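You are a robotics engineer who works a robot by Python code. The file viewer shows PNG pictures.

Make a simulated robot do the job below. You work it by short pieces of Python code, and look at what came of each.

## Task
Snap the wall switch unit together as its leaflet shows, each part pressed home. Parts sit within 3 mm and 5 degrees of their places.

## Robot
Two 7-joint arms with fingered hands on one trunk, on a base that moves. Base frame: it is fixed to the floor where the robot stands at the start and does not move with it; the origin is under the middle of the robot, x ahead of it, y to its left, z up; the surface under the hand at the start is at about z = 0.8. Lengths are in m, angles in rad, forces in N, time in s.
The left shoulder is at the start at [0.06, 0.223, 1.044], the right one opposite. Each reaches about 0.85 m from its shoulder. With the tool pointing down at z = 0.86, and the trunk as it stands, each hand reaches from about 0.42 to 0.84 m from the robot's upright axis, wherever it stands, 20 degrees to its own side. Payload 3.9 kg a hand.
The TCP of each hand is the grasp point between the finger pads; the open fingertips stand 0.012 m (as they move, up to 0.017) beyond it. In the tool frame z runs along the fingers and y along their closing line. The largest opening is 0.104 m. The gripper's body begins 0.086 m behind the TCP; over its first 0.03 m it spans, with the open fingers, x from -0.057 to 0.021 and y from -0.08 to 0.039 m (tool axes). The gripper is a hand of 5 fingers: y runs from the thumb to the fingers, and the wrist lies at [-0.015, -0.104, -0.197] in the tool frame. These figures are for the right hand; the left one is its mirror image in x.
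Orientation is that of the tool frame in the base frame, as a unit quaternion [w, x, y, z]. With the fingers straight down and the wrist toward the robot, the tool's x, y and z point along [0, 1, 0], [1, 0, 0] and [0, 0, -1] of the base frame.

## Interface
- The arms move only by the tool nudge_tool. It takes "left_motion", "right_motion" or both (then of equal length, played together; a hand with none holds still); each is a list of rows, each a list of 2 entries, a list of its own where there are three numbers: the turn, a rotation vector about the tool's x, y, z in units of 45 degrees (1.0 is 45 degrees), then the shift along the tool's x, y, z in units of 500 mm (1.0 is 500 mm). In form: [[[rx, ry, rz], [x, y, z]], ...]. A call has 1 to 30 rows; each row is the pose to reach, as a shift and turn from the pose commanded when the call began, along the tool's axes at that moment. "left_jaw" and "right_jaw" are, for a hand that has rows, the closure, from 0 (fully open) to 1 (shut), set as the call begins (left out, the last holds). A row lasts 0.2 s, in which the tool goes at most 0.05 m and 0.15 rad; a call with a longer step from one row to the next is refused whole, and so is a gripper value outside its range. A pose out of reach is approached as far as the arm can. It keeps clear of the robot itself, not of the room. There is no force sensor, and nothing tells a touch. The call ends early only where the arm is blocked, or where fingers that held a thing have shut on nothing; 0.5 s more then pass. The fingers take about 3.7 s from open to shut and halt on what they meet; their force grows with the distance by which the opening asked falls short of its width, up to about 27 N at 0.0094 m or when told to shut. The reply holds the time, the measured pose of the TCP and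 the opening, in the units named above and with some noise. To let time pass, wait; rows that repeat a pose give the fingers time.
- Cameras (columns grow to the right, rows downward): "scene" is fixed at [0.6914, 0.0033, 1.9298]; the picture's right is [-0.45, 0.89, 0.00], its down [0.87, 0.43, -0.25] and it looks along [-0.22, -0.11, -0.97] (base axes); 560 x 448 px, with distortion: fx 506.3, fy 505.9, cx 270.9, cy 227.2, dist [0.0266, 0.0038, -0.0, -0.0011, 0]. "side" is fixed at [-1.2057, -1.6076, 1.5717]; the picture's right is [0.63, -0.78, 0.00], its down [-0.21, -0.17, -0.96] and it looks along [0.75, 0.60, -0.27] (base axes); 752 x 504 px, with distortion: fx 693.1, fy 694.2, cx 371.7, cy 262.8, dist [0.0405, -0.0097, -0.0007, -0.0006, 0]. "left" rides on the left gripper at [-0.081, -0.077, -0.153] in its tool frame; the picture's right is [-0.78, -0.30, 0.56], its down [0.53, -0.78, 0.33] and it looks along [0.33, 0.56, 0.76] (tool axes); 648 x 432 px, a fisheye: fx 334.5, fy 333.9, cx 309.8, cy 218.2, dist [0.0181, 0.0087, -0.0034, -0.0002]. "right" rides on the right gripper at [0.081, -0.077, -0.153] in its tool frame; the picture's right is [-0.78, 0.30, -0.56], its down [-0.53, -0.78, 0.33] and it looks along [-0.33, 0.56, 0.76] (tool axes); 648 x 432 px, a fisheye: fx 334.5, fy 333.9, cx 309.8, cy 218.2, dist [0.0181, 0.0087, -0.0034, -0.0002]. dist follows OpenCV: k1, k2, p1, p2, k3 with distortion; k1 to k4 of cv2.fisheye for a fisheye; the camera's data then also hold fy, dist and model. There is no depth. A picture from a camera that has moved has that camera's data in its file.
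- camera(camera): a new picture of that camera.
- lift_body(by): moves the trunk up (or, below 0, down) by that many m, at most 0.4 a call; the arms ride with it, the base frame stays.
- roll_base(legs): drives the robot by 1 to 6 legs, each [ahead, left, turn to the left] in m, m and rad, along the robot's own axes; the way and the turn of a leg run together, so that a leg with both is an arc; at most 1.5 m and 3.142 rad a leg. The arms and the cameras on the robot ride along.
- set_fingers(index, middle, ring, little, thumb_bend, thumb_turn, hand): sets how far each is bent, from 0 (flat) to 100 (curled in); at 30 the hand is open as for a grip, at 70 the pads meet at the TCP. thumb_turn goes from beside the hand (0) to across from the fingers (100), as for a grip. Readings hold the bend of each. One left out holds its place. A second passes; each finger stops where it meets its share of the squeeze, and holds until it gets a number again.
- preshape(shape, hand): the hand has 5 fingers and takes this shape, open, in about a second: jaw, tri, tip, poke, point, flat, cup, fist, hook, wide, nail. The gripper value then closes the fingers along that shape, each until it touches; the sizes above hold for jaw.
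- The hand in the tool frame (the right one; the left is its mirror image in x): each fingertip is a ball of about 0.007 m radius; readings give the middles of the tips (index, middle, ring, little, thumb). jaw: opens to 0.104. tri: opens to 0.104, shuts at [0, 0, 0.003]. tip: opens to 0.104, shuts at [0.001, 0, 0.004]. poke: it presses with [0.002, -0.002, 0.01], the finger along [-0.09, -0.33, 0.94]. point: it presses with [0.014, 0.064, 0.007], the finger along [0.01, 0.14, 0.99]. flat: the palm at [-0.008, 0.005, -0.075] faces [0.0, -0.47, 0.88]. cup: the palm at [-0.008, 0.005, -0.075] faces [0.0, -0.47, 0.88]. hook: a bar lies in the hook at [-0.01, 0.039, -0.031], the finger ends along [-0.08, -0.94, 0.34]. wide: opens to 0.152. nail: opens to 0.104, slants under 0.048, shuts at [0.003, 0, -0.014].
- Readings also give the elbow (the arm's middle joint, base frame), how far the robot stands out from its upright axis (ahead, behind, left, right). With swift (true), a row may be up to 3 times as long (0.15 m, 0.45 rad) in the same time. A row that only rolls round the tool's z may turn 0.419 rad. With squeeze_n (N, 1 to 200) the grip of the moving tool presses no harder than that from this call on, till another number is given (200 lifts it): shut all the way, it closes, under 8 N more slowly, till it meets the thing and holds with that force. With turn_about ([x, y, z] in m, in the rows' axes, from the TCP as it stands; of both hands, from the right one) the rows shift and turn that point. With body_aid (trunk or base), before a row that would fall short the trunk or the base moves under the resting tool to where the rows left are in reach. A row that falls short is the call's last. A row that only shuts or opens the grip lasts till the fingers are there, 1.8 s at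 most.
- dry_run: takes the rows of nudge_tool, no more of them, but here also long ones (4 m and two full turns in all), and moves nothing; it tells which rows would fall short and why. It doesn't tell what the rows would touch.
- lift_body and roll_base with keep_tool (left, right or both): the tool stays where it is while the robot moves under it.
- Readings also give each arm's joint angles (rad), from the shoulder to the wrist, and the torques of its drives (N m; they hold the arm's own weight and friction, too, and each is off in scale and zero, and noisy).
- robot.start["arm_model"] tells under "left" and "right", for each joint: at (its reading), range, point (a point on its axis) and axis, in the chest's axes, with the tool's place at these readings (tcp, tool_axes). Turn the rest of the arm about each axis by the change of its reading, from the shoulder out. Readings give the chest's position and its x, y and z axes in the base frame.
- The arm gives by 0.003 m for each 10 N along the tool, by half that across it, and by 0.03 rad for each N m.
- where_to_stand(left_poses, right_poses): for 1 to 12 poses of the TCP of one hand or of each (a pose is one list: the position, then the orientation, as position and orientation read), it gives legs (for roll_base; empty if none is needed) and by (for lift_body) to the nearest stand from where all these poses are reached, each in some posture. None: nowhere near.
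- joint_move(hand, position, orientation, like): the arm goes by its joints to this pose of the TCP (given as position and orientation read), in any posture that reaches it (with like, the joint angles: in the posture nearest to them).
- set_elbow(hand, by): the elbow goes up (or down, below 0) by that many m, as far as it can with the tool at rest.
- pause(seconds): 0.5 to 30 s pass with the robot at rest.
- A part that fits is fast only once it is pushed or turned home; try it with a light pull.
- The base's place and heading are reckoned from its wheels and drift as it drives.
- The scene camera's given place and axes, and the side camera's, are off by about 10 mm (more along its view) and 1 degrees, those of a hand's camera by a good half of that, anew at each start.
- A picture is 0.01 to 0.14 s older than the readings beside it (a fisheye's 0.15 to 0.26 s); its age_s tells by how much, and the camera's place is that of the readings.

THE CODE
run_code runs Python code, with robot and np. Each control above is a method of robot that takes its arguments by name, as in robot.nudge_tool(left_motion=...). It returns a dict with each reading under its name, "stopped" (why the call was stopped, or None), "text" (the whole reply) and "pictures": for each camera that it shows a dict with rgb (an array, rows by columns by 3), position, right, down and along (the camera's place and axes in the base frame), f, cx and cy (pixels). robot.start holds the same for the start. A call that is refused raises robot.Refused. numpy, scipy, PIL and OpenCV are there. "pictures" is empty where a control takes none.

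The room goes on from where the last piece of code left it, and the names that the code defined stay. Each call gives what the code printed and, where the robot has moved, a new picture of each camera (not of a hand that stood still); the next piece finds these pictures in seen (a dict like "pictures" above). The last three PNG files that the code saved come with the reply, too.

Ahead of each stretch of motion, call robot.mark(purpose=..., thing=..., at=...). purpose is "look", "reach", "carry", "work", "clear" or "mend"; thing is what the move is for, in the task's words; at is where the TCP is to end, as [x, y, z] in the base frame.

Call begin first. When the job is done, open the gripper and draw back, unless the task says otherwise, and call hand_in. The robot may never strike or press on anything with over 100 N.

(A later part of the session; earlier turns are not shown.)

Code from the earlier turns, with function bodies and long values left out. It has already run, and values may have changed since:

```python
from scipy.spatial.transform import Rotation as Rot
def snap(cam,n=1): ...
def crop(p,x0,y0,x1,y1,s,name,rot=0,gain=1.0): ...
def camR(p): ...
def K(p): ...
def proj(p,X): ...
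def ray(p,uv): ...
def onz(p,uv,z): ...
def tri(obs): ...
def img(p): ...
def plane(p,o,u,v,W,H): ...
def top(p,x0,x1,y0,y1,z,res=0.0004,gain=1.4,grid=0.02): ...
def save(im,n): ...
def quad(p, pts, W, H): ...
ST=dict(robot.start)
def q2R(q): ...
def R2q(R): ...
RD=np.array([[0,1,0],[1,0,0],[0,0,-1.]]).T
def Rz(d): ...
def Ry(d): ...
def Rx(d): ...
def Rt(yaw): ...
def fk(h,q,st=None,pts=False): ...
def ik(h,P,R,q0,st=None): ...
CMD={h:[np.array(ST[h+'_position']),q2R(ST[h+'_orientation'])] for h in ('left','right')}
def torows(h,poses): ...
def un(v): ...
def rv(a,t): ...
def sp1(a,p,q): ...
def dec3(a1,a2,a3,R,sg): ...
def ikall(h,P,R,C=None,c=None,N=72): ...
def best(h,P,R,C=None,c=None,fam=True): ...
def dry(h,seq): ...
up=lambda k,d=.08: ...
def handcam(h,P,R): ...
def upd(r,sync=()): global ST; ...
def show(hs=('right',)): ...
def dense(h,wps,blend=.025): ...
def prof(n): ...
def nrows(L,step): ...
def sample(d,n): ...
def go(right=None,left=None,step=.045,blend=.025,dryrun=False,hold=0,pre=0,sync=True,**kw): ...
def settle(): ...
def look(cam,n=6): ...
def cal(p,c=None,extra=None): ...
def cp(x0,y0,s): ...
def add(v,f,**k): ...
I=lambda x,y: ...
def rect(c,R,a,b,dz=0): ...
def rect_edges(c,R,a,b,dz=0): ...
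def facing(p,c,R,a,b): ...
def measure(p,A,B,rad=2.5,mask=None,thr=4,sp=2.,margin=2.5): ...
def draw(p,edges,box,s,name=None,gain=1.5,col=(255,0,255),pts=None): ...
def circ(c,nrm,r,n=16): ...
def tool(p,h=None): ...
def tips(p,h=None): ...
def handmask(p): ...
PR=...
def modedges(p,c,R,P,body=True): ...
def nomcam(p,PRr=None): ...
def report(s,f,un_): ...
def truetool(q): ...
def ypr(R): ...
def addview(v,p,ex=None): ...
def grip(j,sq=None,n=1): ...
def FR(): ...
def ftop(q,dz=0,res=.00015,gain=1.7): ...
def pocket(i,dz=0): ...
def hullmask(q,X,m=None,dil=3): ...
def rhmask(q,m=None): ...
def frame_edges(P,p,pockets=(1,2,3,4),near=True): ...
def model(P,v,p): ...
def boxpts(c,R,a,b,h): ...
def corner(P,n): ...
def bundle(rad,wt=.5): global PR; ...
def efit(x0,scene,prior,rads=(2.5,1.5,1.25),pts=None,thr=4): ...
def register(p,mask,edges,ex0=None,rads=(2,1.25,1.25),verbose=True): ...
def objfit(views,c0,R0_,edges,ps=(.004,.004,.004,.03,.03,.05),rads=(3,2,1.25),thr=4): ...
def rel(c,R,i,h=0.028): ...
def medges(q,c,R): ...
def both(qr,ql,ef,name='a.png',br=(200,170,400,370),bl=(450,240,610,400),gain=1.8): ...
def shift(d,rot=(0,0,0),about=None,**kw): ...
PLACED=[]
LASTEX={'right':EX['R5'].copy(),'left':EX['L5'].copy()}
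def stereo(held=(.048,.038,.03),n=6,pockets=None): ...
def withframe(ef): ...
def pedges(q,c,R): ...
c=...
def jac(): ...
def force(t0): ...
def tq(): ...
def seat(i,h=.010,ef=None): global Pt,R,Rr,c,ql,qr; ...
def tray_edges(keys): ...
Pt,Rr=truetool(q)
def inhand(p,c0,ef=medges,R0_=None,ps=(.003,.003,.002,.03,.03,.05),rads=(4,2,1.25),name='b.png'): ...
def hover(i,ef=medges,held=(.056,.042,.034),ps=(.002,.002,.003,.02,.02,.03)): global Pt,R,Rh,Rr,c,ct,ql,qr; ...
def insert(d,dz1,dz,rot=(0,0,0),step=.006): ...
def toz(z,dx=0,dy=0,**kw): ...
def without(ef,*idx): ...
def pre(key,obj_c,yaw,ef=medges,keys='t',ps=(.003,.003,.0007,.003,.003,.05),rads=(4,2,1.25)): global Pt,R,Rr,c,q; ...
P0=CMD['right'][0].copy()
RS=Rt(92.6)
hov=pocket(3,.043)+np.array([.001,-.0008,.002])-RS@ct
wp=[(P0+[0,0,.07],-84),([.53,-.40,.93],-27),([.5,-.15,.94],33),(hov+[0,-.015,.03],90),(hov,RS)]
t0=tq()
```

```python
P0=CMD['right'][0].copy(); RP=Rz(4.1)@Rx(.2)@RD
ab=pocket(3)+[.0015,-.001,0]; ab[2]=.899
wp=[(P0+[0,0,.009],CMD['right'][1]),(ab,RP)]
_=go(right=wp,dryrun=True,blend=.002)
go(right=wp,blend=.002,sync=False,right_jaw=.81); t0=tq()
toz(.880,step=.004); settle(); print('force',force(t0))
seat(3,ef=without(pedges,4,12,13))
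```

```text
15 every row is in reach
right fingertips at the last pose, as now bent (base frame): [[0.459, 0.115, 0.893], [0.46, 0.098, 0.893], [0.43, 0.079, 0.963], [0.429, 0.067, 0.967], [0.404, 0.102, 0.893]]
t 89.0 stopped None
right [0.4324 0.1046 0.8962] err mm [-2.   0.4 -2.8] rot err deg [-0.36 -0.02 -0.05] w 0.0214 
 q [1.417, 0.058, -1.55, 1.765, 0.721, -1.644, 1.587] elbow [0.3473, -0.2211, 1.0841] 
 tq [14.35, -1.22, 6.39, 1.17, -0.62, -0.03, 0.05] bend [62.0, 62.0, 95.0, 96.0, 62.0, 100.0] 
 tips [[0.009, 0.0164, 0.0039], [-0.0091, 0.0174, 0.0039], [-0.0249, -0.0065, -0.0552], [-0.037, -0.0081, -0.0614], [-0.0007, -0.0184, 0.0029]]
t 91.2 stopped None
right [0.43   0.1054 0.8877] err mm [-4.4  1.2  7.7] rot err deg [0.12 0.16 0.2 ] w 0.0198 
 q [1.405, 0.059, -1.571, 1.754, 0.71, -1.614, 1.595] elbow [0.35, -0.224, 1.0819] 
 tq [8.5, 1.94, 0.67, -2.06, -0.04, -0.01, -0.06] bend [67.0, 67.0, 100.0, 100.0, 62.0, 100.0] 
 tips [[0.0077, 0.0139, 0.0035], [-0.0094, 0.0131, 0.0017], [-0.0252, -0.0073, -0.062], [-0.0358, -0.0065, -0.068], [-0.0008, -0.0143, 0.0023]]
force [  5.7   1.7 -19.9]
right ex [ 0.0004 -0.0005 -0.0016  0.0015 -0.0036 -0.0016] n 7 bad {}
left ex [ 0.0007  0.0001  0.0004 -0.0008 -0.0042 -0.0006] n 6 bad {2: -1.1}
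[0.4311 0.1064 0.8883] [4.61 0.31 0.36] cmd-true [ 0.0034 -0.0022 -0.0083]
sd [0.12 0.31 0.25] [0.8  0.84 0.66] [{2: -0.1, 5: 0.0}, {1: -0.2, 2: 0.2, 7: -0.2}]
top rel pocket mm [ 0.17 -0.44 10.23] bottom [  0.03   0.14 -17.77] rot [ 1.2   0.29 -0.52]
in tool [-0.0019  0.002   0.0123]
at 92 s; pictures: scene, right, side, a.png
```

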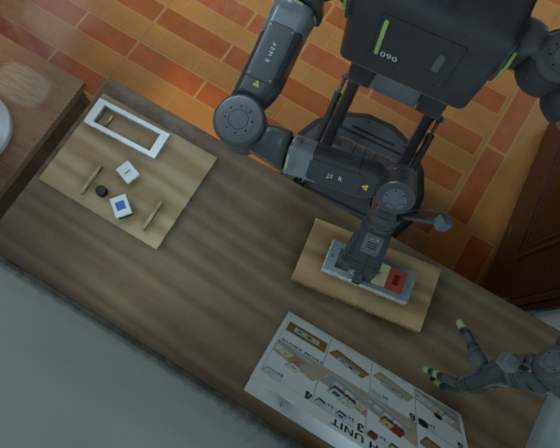

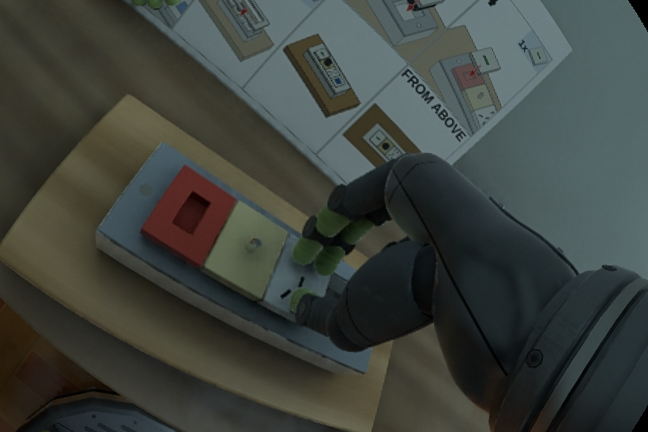

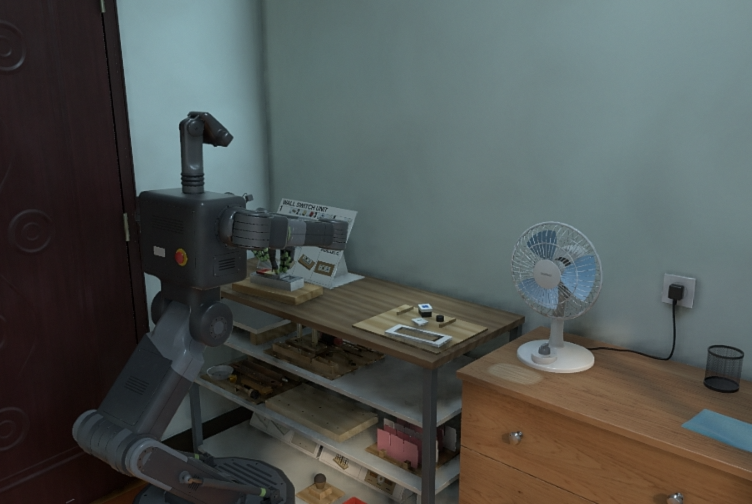

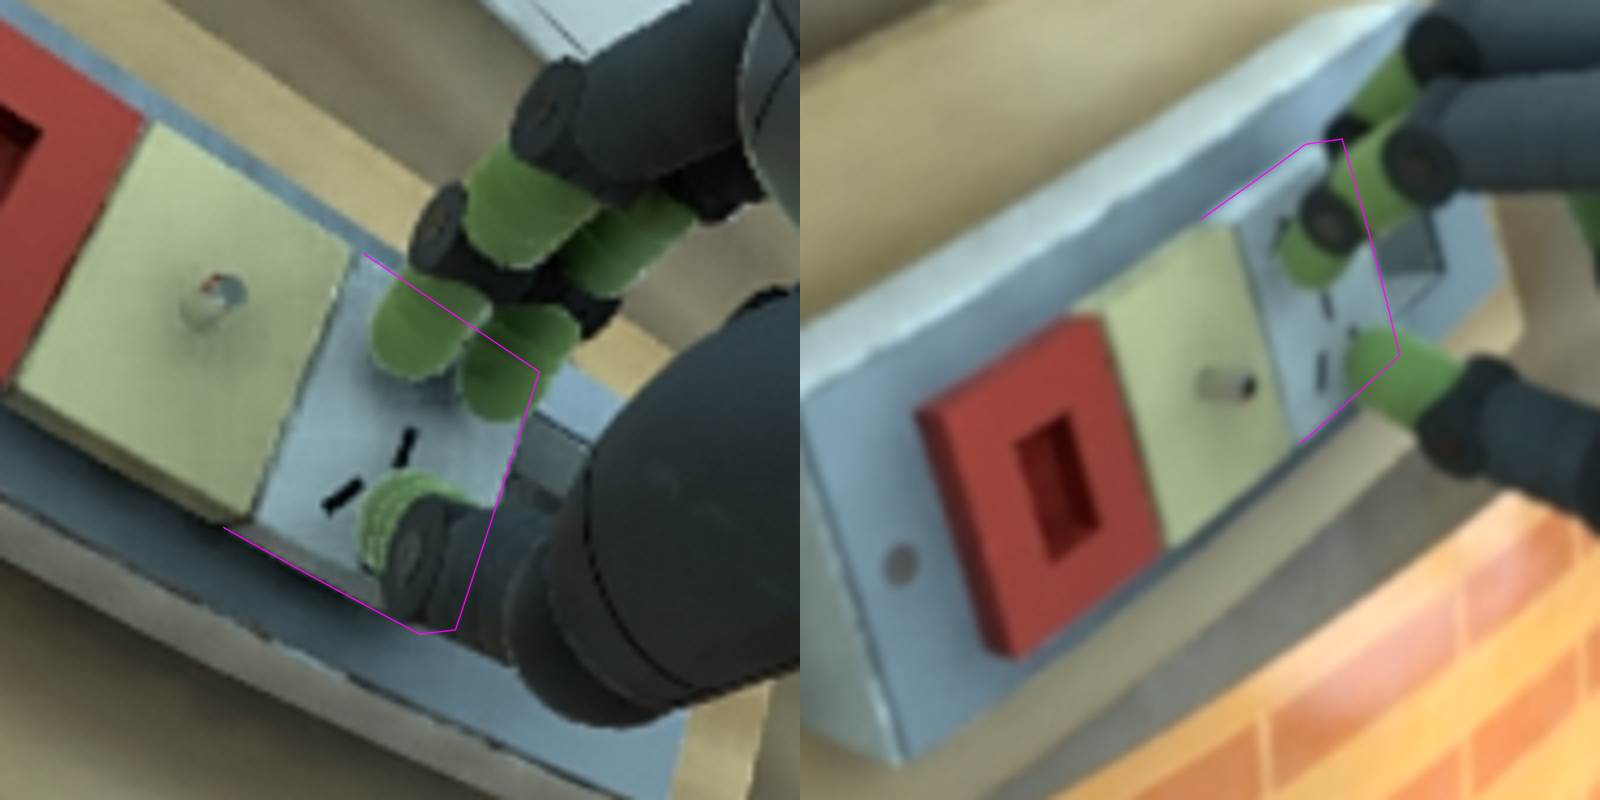

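```python
def pull(i,ef,h=.010,zg=.8815):
    toz(.895,step=.01)
    grip(.47)
    toz(zg,step=.008)
    grip(1,3,n=2); settle()
    seat(i,h,ef=ef); t0=tq()
    shift([0,0,3],step=.002,hold=2); print('force',force(t0))
    seat(i,h,ef=ef)
pull(3,without(pedges,4,12,13))
```

```text
t 93.2 stopped None
right [0.4342 0.1039 0.8921] err mm [-0.2 -0.3 -2.9] rot err deg [-0.45  0.06  0.03] w 0.0195 
 q [1.414, 0.059, -1.562, 1.761, 0.716, -1.632, 1.592] elbow [0.3481, -0.2204, 1.0853] 
 tq [14.9, -1.35, 6.24, 0.72, -0.59, 0.08, -0.01] bend [62.0, 63.0, 95.0, 96.0, 63.0, 100.0] 
 tips [[0.0081, 0.0166, 0.0042], [-0.0081, 0.0174, 0.0047], [-0.0253, -0.0064, -0.0547], [-0.037, -0.0079, -0.0621], [0.0004, -0.0178, 0.0033]]
t 94.1 stopped None
right [0.4343 0.105  0.8911] err mm [-0.1  0.8 -3.9] rot err deg [-0.37  0.14  0.03] w 0.0535 
 q [1.414, 0.058, -1.562, 1.759, 0.716, -1.632, 1.592] elbow [0.3474, -0.2212, 1.0856] 
 tq [14.56, -0.49, 6.36, 0.91, -0.59, 0.04, 0.02] bend [49.0, 49.0, 95.0, 96.0, 50.0, 100.0] 
 tips [[0.007, 0.0348, 0.0047], [-0.0083, 0.0351, 0.0039], [-0.0253, -0.0064, -0.0547], [-0.037, -0.0079, -0.0621], [0.0, -0.0355, 0.0029]]
t 95.0 stopped None
right [0.4327 0.104  0.8792] err mm [-1.7 -0.2 -2.3] rot err deg [-0.45  0.06  0.03] w 0.0535 
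 q [1.391, 0.059, -1.581, 1.751, 0.689, -1.614, 1.597] elbow [0.3442, -0.2248, 1.0766] 
 tq [14.45, -0.85, 6.26, 0.73, -0.65, 0.03, 0.04] bend [49.0, 49.0, 95.0, 96.0, 50.0, 100.0] 
 tips [[0.007, 0.0348, 0.0047], [-0.0083, 0.0351, 0.0039], [-0.0253, -0.0064, -0.0547], [-0.037, -0.0079, -0.0621], [0.0, -0.0355, 0.0029]]
t 96.4 stopped None
right [0.4323 0.104  0.8792] err mm [-2.1 -0.2 -2.3] rot err deg [-0.45  0.06  0.03] w 0.046 
 q [1.391, 0.059, -1.581, 1.751, 0.689, -1.614, 1.599] elbow [0.3447, -0.2241, 1.0762] 
 tq [15.28, -0.9, 6.43, 0.46, -0.71, -0.03, 0.0] bend [53.0, 52.0, 98.0, 99.0, 52.0, 100.0] 
 tips [[0.0091, 0.0294, 0.0043], [-0.0089, 0.0301, 0.0037], [-0.026, -0.0062, -0.0602], [-0.0359, -0.0072, -0.0668], [0.0001, -0.0298, 0.0031]]
right ex [ 0.0013 -0.0006 -0.0006  0.0031 -0.0039 -0.0032] n 7 bad {}
left ex [ 0.0004  0.0002 -0.0001 -0.0009 -0.0022 -0.0003] n 8 bad {2: -1.1}
[0.4327 0.1054 0.879 ] [ 4.32  0.14 -0.17] cmd-true [ 0.0018 -0.0013  0.0025]
sd [0.18 0.32 0.47] [1.08 0.79 0.62] [{2: -0.1, 5: 0.0}, {1: -0.1, 2: 0.2}]
top rel pocket mm [-0.01 -0.39 10.03] bottom [ -0.24  -0.24 -17.97] rot [ 0.3   0.48 -0.81]
in tool [-0.0007  0.0002  0.0032]
t 98.0 stopped None
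right [0.433  0.105  0.8823] err mm [-1.4  0.8 -2.2] rot err deg [-0.37  0.14  0.03] w 0.0427 
 q [1.395, 0.058, -1.576, 1.752, 0.695, -1.621, 1.595] elbow [0.3451, -0.2218, 1.082] 
 tq [15.35, -1.01, 6.23, 0.64, -0.75, 0.11, 0.03] bend [53.0, 53.0, 98.0, 99.0, 54.0, 100.0] 
 tips [[0.0091, 0.0294, 0.0043], [-0.0087, 0.0292, 0.0031], [-0.026, -0.0062, -0.0602], [-0.0359, -0.0072, -0.0668], [-0.0002, -0.0299, 0.003]]
force [-0.1  0.4 -0.1]
right ex [ 0.0007 -0.0002 -0.0004  0.0026 -0.0046 -0.0044] n 7 bad {}
left ex [ 0.0005  0.0002 -0.0002 -0.0009 -0.002   0.0003] n 7 bad {2: -1.0}
[0.4324 0.1061 0.8824] [ 4.37  0.16 -0.15] cmd-true [ 0.002  -0.0019  0.0021]
sd [0.15 0.33 0.33] [0.77 0.82 0.58] [{2: -0.1, 5: 0.1}, {1: -0.1, 2: 0.3}]
top rel pocket mm [ 0.02 -0.32 10.37] bottom [ -0.28   0.06 -17.63] rot [ 0.77  0.62 -0.77]
in tool [-0.0013  0.0005  0.0063]
at 98 s; pictures: scene, right, side, a.png
```

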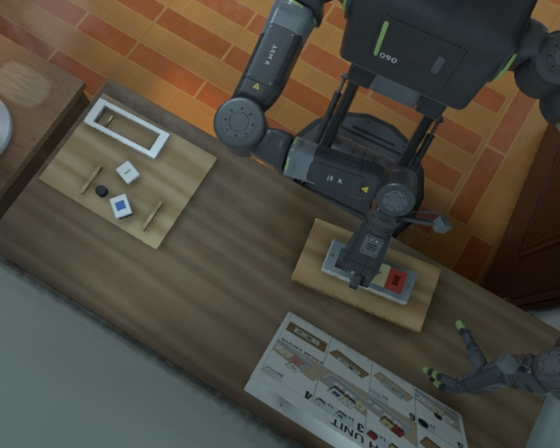

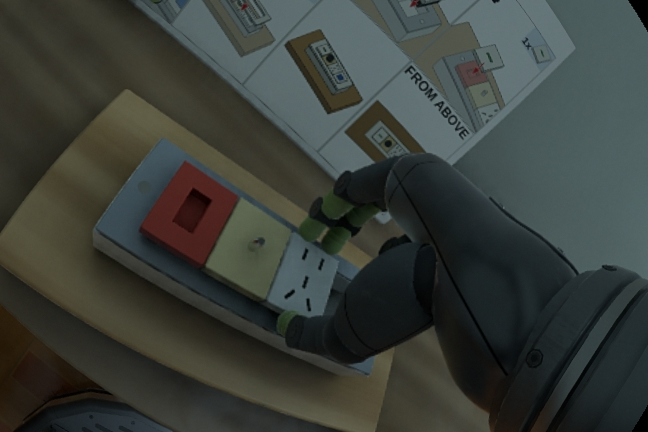

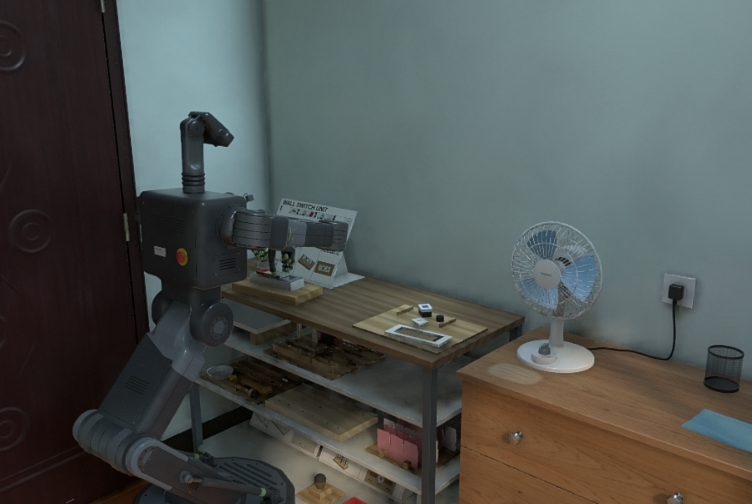

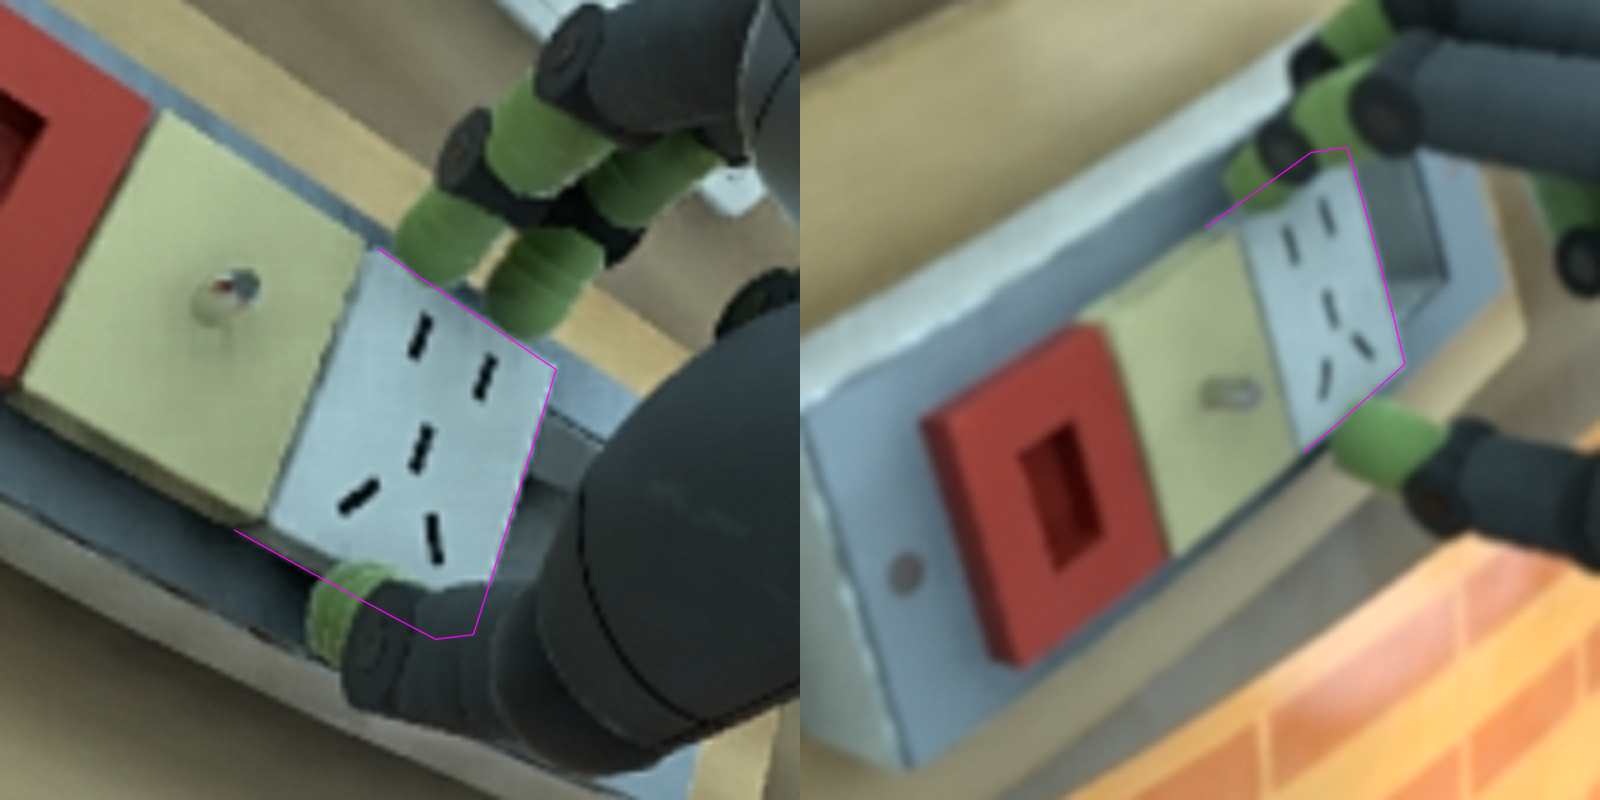

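```python
PLACED.append((3,.010))
blue=np.array([PR['bx'],PR['by'],PR['zt']]); yb=PR['ba']
P0=CMD['right'][0].copy()
wp=[(P0+[0,0,.045],CMD['right'][1]),([.50,-.18,.925],25),(blue+[0,0,.075],yb),(blue+[0,0,.032],yb)]
print(dry('right',wp+[(blue,yb),(blue+[0,0,.08],yb),(pocket(4,.08),4),(pocket(4,.015),4)]))
robot.mark(purpose='clear',thing='socket module',at=pocket(3,.06).tolist())
grip(.42,200)
robot.mark(purpose='reach',thing='blue module',at=blue.tolist())
go(right=wp,blend=.015,step=.042,sync=False); settle()
R10=pre('b',blue,yb,ps=(.003,.003,.002,.003,.003,.05))
```

```text
every row is in reach
t 99.5 stopped None
right [0.433  0.1051 0.8821] err mm [-1.4  0.9 -2.4] rot err deg [-0.37  0.14  0.03] w 0.0616 
 q [1.395, 0.058, -1.576, 1.752, 0.695, -1.621, 1.595] elbow [0.3451, -0.2218, 1.082] 
 tq [14.71, -0.64, 6.24, 0.88, -0.59, 0.02, 0.04] bend [46.0, 46.0, 95.0, 97.0, 46.0, 100.0] 
 tips [[0.0087, 0.037, 0.0037], [-0.0087, 0.0371, 0.0042], [-0.0246, -0.0069, -0.0563], [-0.0367, -0.0072, -0.0638], [0.0005, -0.0383, 0.0034]]
t 104.4 stopped None
right [ 0.5438 -0.4361  0.868 ] err mm [-0.6  0.7 -1. ] rot err deg [-0.4  -0.09  0.11] w 0.0617 
 q [1.3, 1.105, -1.337, 1.129, 1.995, -1.052, -1.009] elbow [0.1824, -0.5068, 1.1041] 
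 tq [13.29, 5.85, 6.29, -0.01, 0.36, 0.38, 0.06] bend [46.0, 46.0, 95.0, 96.0, 46.0, 100.0] 
 tips [[0.0087, 0.037, 0.0037], [-0.0087, 0.0371, 0.0042], [-0.0243, -0.0073, -0.055], [-0.0359, -0.0071, -0.0622], [0.0005, -0.0383, 0.0034]]
sd [0.28 0.08 0.48] [0.16 0.17 0.31] [{2: -0.0, 3: 0.1, 4: 0.1, 5: 0.0, 8: -0.2, 12: 0.3, 16: -0.3}]
tool [ 0.5437 -0.4373  0.8679] [48.46  0.26 -0.43] cmd-true [0.0007 0.0006 0.0011] 
obj [ 0.5446 -0.4386  0.8367] [48.7007 -0.0339  0.0875] in tool [-0.0012 -0.0002  0.0312]
at 105 s; pictures: scene, right, side, a.png
```

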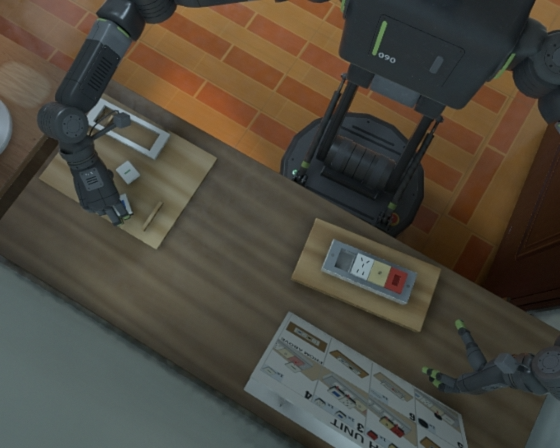

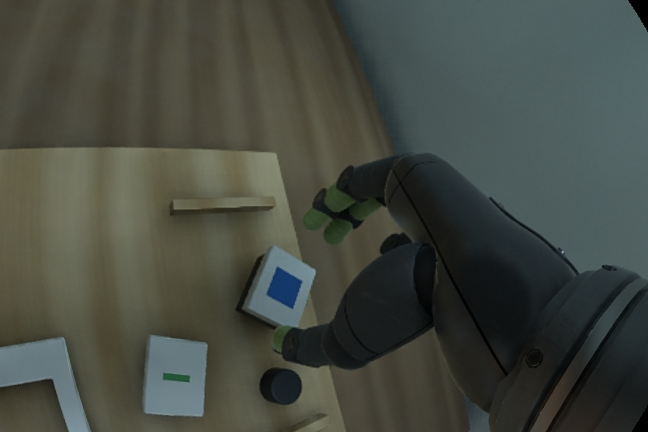

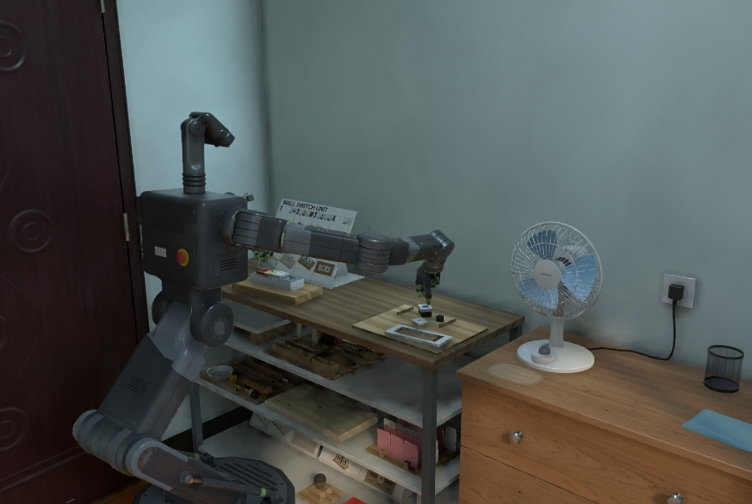

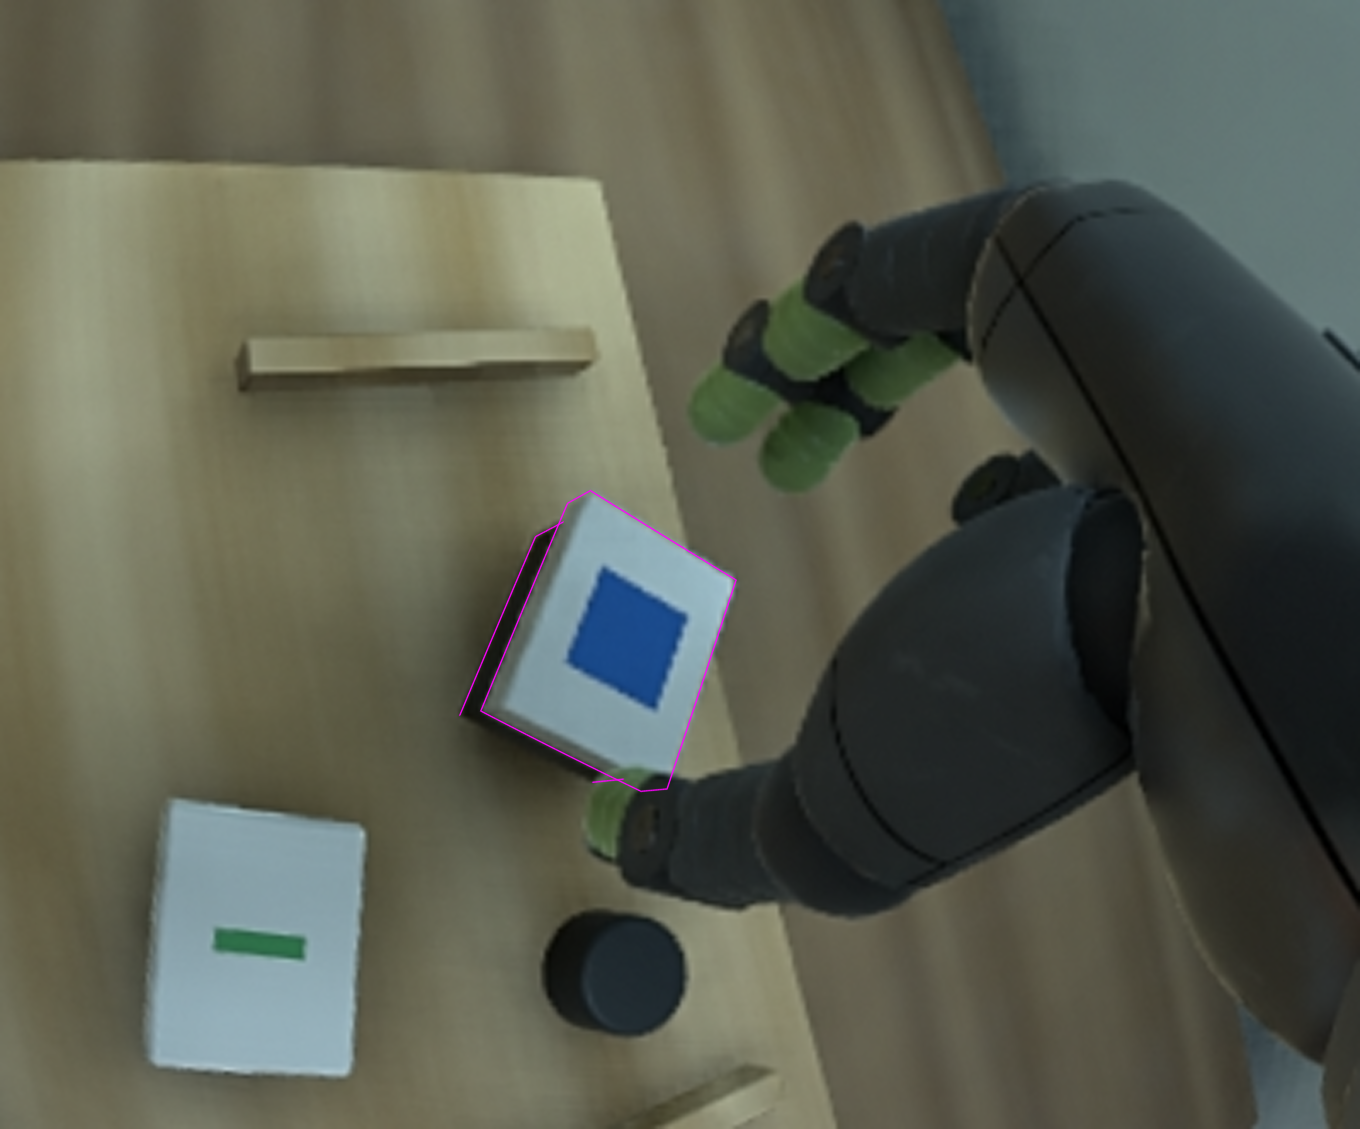

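```python
OFF=CMD['right'][0]-Pt
go(right=[(c+OFF+[0,0,.0015],48.8)],step=.012,sync=False)
grip(1,15)
R11=look('right')
ct,Rh=inhand(R11,[0,-.001,.0015])
assert .036<ST['right_width']<.046
robot.mark(purpose='carry',thing='blue module',at=pocket(4,.015).tolist())
P0=CMD['right'][0].copy(); yy=4.1-Rot.from_matrix(RD@Rh).as_euler('ZYX',degrees=True)[0]; RP=Rz(yy)@Rx(.2)@RD
hov=pocket(4,.042)+np.array([.0015,-.0015,.0025])-RP@ct
wp=[(P0+[0,0,.07],48.8),([.50,-.18,.935],25),(hov+[0,-.015,.028],RP),(hov,RP)]
go(right=wp,blend=.012,step=.042,sync=False); settle()
hover(4)
```

```text
t 106.1 stopped None
right [ 0.5446 -0.4389  0.8396] err mm [-0.7 -0.9  0.3] rot err deg [-0.4  -0.09  0.24] w 0.0617 
 q [1.241, 1.072, -1.323, 1.072, 2.016, -1.026, -1.075] elbow [0.1894, -0.5014, 1.0906] 
 tq [12.98, 7.52, 6.25, 0.52, 0.5, 0.22, -0.02] bend [46.0, 46.0, 95.0, 96.0, 46.0, 100.0] 
 tips [[0.0087, 0.037, 0.0037], [-0.0087, 0.0371, 0.0042], [-0.0243, -0.0073, -0.055], [-0.0359, -0.0071, -0.0622], [0.0005, -0.0383, 0.0034]]
t 107.9 stopped None
right [ 0.5442 -0.4385  0.8393] err mm [-1.1 -0.5 -0. ] rot err deg [-0.4  -0.09  0.34] w 0.0387 
 q [1.241, 1.073, -1.323, 1.073, 2.016, -1.026, -1.075] elbow [0.185, -0.5006, 1.0912] 
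 tq [13.55, 7.38, 6.18, 0.45, 0.45, 0.29, 0.0] bend [55.0, 56.0, 99.0, 100.0, 55.0, 100.0] 
 tips [[0.0089, 0.0266, 0.0042], [-0.0091, 0.0246, 0.0037], [-0.0242, -0.0068, -0.0612], [-0.0369, -0.0067, -0.0671], [-0.0001, -0.0311, 0.003]]
sd [0.34 0.14 0.59] [0.58 0.62 0.33] [{2: 0.0, 4: 0.1, 5: -0.0, 8: 0.0, 16: 0.0}]
in tool [ 0.001  -0.0021  0.0015] rot [-1.75 -0.21  1.17]
t 112.9 stopped None
right [0.4381 0.0659 0.9098] err mm [-1.2  0.9 -1.9] rot err deg [-0.59 -0.28 -0.01] w 0.0388 
 q [1.464, 0.187, -1.557, 1.874, 0.763, -1.607, 1.559] elbow [0.3465, -0.2631, 1.1012] 
 tq [14.56, 0.64, 6.31, 0.87, -0.67, 0.06, 0.03] bend [56.0, 56.0, 100.0, 100.0, 55.0, 100.0] 
 tips [[0.0089, 0.0266, 0.0042], [-0.0075, 0.0256, 0.0039], [-0.0252, -0.0037, -0.0661], [-0.0365, -0.0052, -0.0715], [-0.0001, -0.0311, 0.003]]
right ex [-0.0003 -0.001   0.0007  0.001  -0.0013 -0.0049] n 7 bad {2: 0.6}
left ex [ 0.0002  0.0005  0.0002 -0.001  -0.003  -0.0003] n 5 bad {}
[0.4379 0.0666 0.91  ] [ 6.01 -0.1  -0.43] cmd-true [ 0.0014 -0.0016  0.0017]
sd [0.12 0.13 0.17] [0.36 0.41 0.29] [{2: -0.7, 3: -0.3, 4: 0.3, 5: -0.0, 8: -0.2, 16: 0.0}, {2: 0.1, 4: -0.4, 8: -1.1, 13: -0.1, 17: 0.2}]
top rel pocket mm [ 0.31 -0.41 41.24] bottom [ 0.65 -0.29 13.24] rot [ 0.25 -0.7   0.65]
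in tool [ 0.0005 -0.0019  0.0031]
at 113 s; pictures: scene, right, side, b.png, a.png
```

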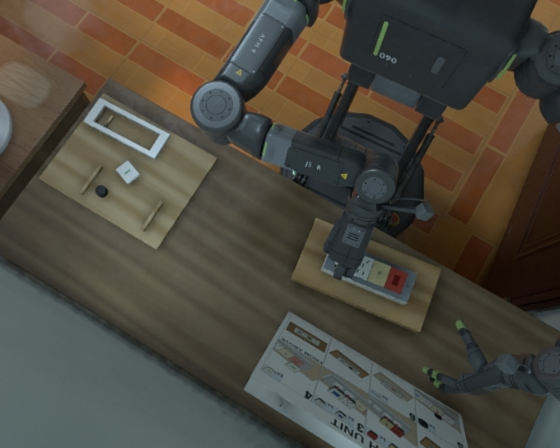

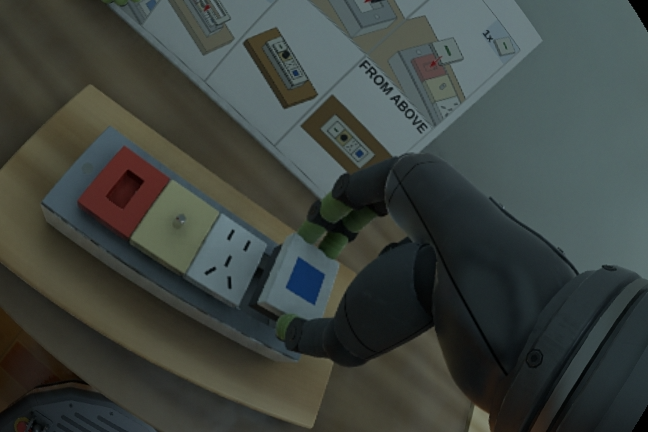

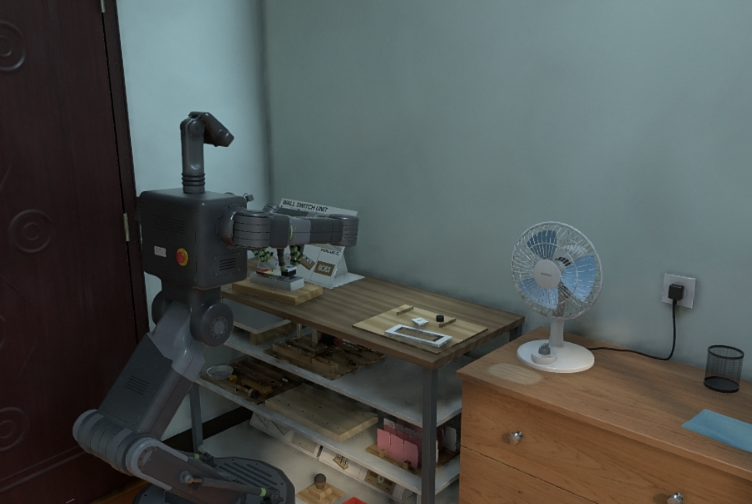

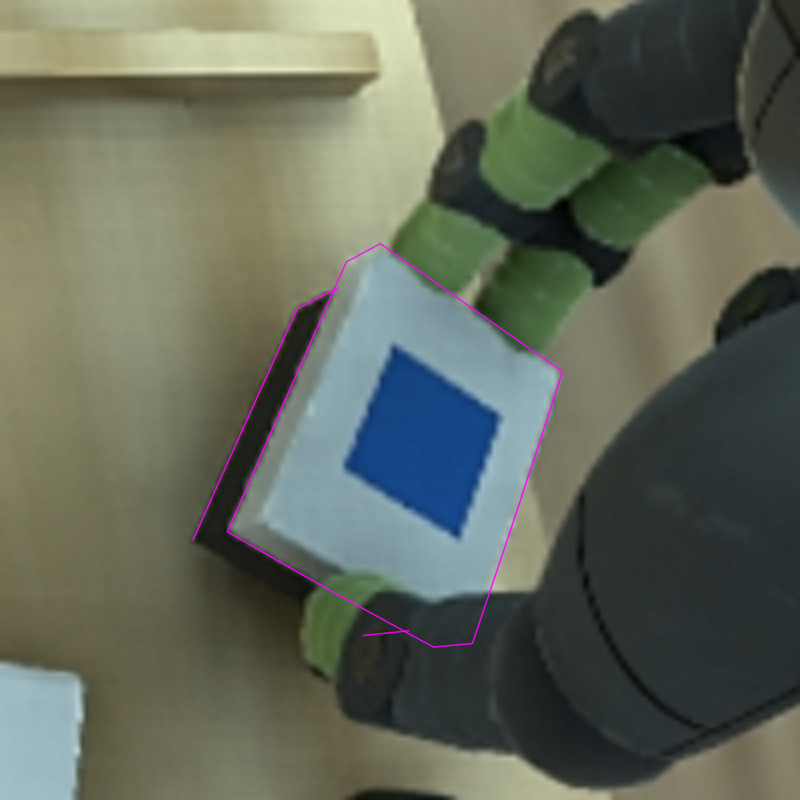

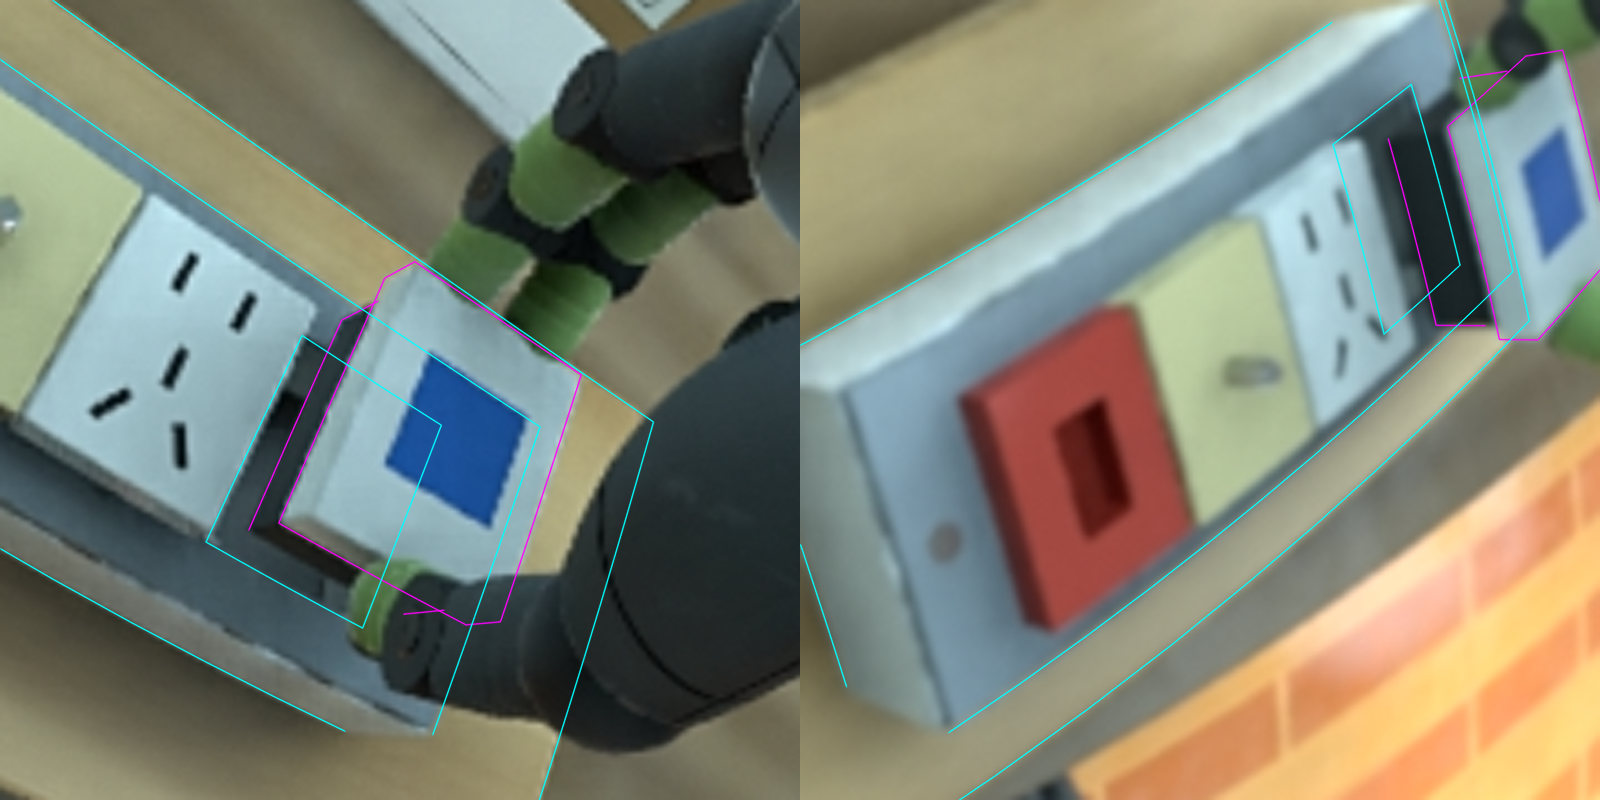

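```python
SKIP=set()
def unit_edges(q):
    pl=[a for a,b in PLACED]
    E,U=frame_edges(PR,q,[]); E=list(E);U=list(U)
    for i in pl:
        if i in SKIP: continue
        e,u=modedges(q,pocket(i,.010),FR()[1],PR,False); fc=facing(q,pocket(i,.01),FR()[1],PR['ml'],PR['mw']); u[:4]=[f<-.02 for f in fc]
        if i-1 in pl: u[0]=u[4]=False
        if i+1 in pl: u[2]=u[6]=False
        E+=e[:8];U+=u[:8]
        if i==4: E+=rect_edges(pocket(4,.0102),FR()[1],PR['sq'],PR['sq']);U+=[True]*4
    return E,U
def stereo(held=(.048,.038,.03),n=6,extra=None):
    out=[]
    for cam in('right','left'):
        p=look(cam,n); q=cal(p,extra=LASTEX[cam]); m=handmask(p); P,R=tool(p,'right')
        if held: m=hullmask(q,boxpts(P+[0,0,.003],R@RD.T,*held),m)
        if cam=='left': m=rhmask(q,m)
        for X in (extra or []): m=hullmask(q,X,m,2)
        out.append(register(p,m,unit_edges,LASTEX[cam]))
    return out
def bedges(ef):
    def g(q,c,R):
        E,U=ef(q,c,R); return E+rect_edges(c,R,PR['sq'],PR['sq'],.0002),U+[True]*4
    return g
hover(4,bedges(medges))
```

```text
right ex [-0.0003 -0.0003  0.0006  0.0018 -0.0008 -0.0025] n 14 bad {0: 0.6, 2: 0.5, 5: -0.5, 31: -0.6, 47: -0.6}
left ex [ 0.      0.0009  0.0005 -0.0004 -0.0024 -0.0009] n 12 bad {}
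[0.4375 0.0663 0.91  ] [ 5.92 -0.2  -0.36] cmd-true [ 0.0018 -0.0013  0.0017]
sd [0.06 0.09 0.1 ] [0.27 0.35 0.28] [{2: -0.8, 4: 0.0, 5: -0.2, 8: -0.2, 16: -0.1, 20: 0.2, 21: 0.1, 22: -0.7, 23: -0.3}, {2: -0.1, 4: -0.6, 8: -1.1, 13: -0.0, 17: 0.4, 20: -0.2, 21: -0.0, 22: 0.1, 23: -0.1}]
top rel pocket mm [ 0.08 -1.03 40.69] bottom [ 0.43 -0.6  12.7 ] rot [ 0.87 -0.72  0.47]
in tool [ 0.0001 -0.0017  0.0036]
at 113 s; pictures: a.png
```

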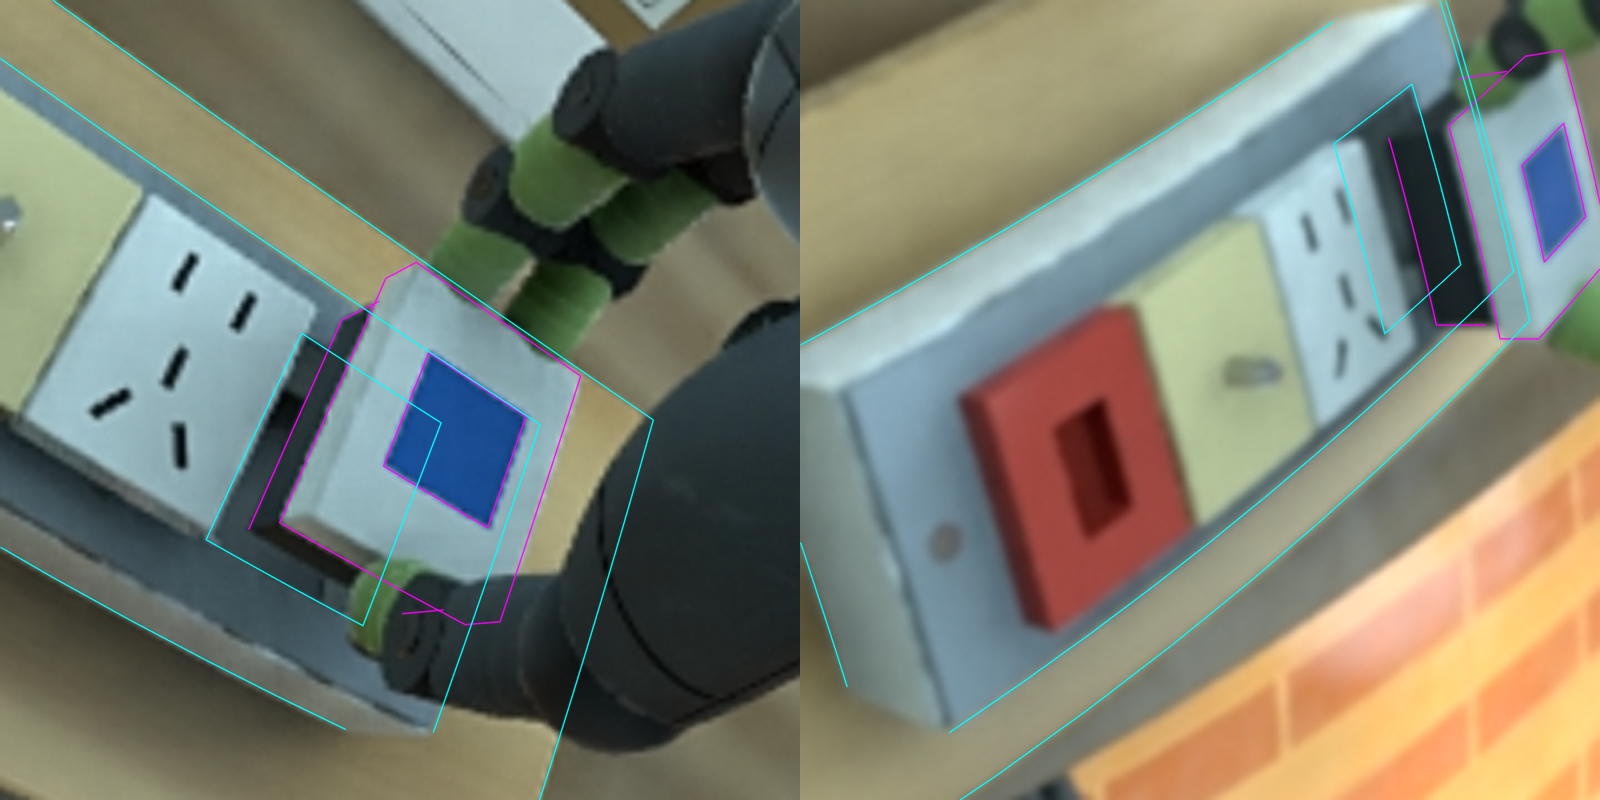

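```python
t0=tq()
insert([-.3,.55],-6,-28,[-.3,.4,-.5]); settle(); print(force(t0))
hover(4,bedges(without(pedges,4,12,13)))
```

```text
t 115.2 stopped None
right [0.4378 0.0659 0.8818] err mm [-1.2  0.4 -1.9] rot err deg [-0.54 -0.1   0.  ] w 0.0388 
 q [1.415, 0.18, -1.592, 1.847, 0.716, -1.583, 1.571] elbow [0.3445, -0.2616, 1.087] 
 tq [14.54, -0.84, 6.21, 0.67, -0.59, 0.07, -0.01] bend [56.0, 56.0, 100.0, 100.0, 55.0, 100.0] 
 tips [[0.0089, 0.0266, 0.0042], [-0.0075, 0.0256, 0.0039], [-0.0252, -0.0037, -0.0661], [-0.0365, -0.0052, -0.0715], [-0.0001, -0.0311, 0.003]]
[-0.7 -0.   0.6]
right ex [-0.0006 -0.0005 -0.0013  0.0026 -0.0002 -0.0018] n 14 bad {2: 0.6, 31: -0.5, 47: -0.5}
left ex [-0.      0.0009  0.0006  0.0002 -0.0017 -0.0005] n 12 bad {}
[0.4373 0.067  0.8818] [ 5.41  0.25 -0.72] cmd-true [ 0.0017 -0.0015  0.0019]
sd [0.08 0.11 0.13] [0.41 0.57 0.4 ] [{2: -0.0, 5: -0.2, 20: -0.0, 21: 0.0, 22: -0.1, 23: -0.2}, {2: -0.2, 20: -0.0, 21: -0.1, 22: 0.3, 23: -0.1}]
top rel pocket mm [-0.14 -0.41 12.86] bottom [  0.07  -0.62 -15.13] rot [-0.42 -0.45  0.03]
in tool [ 0.     -0.0018  0.0032]
at 116 s; pictures: scene, right, side, a.png
```

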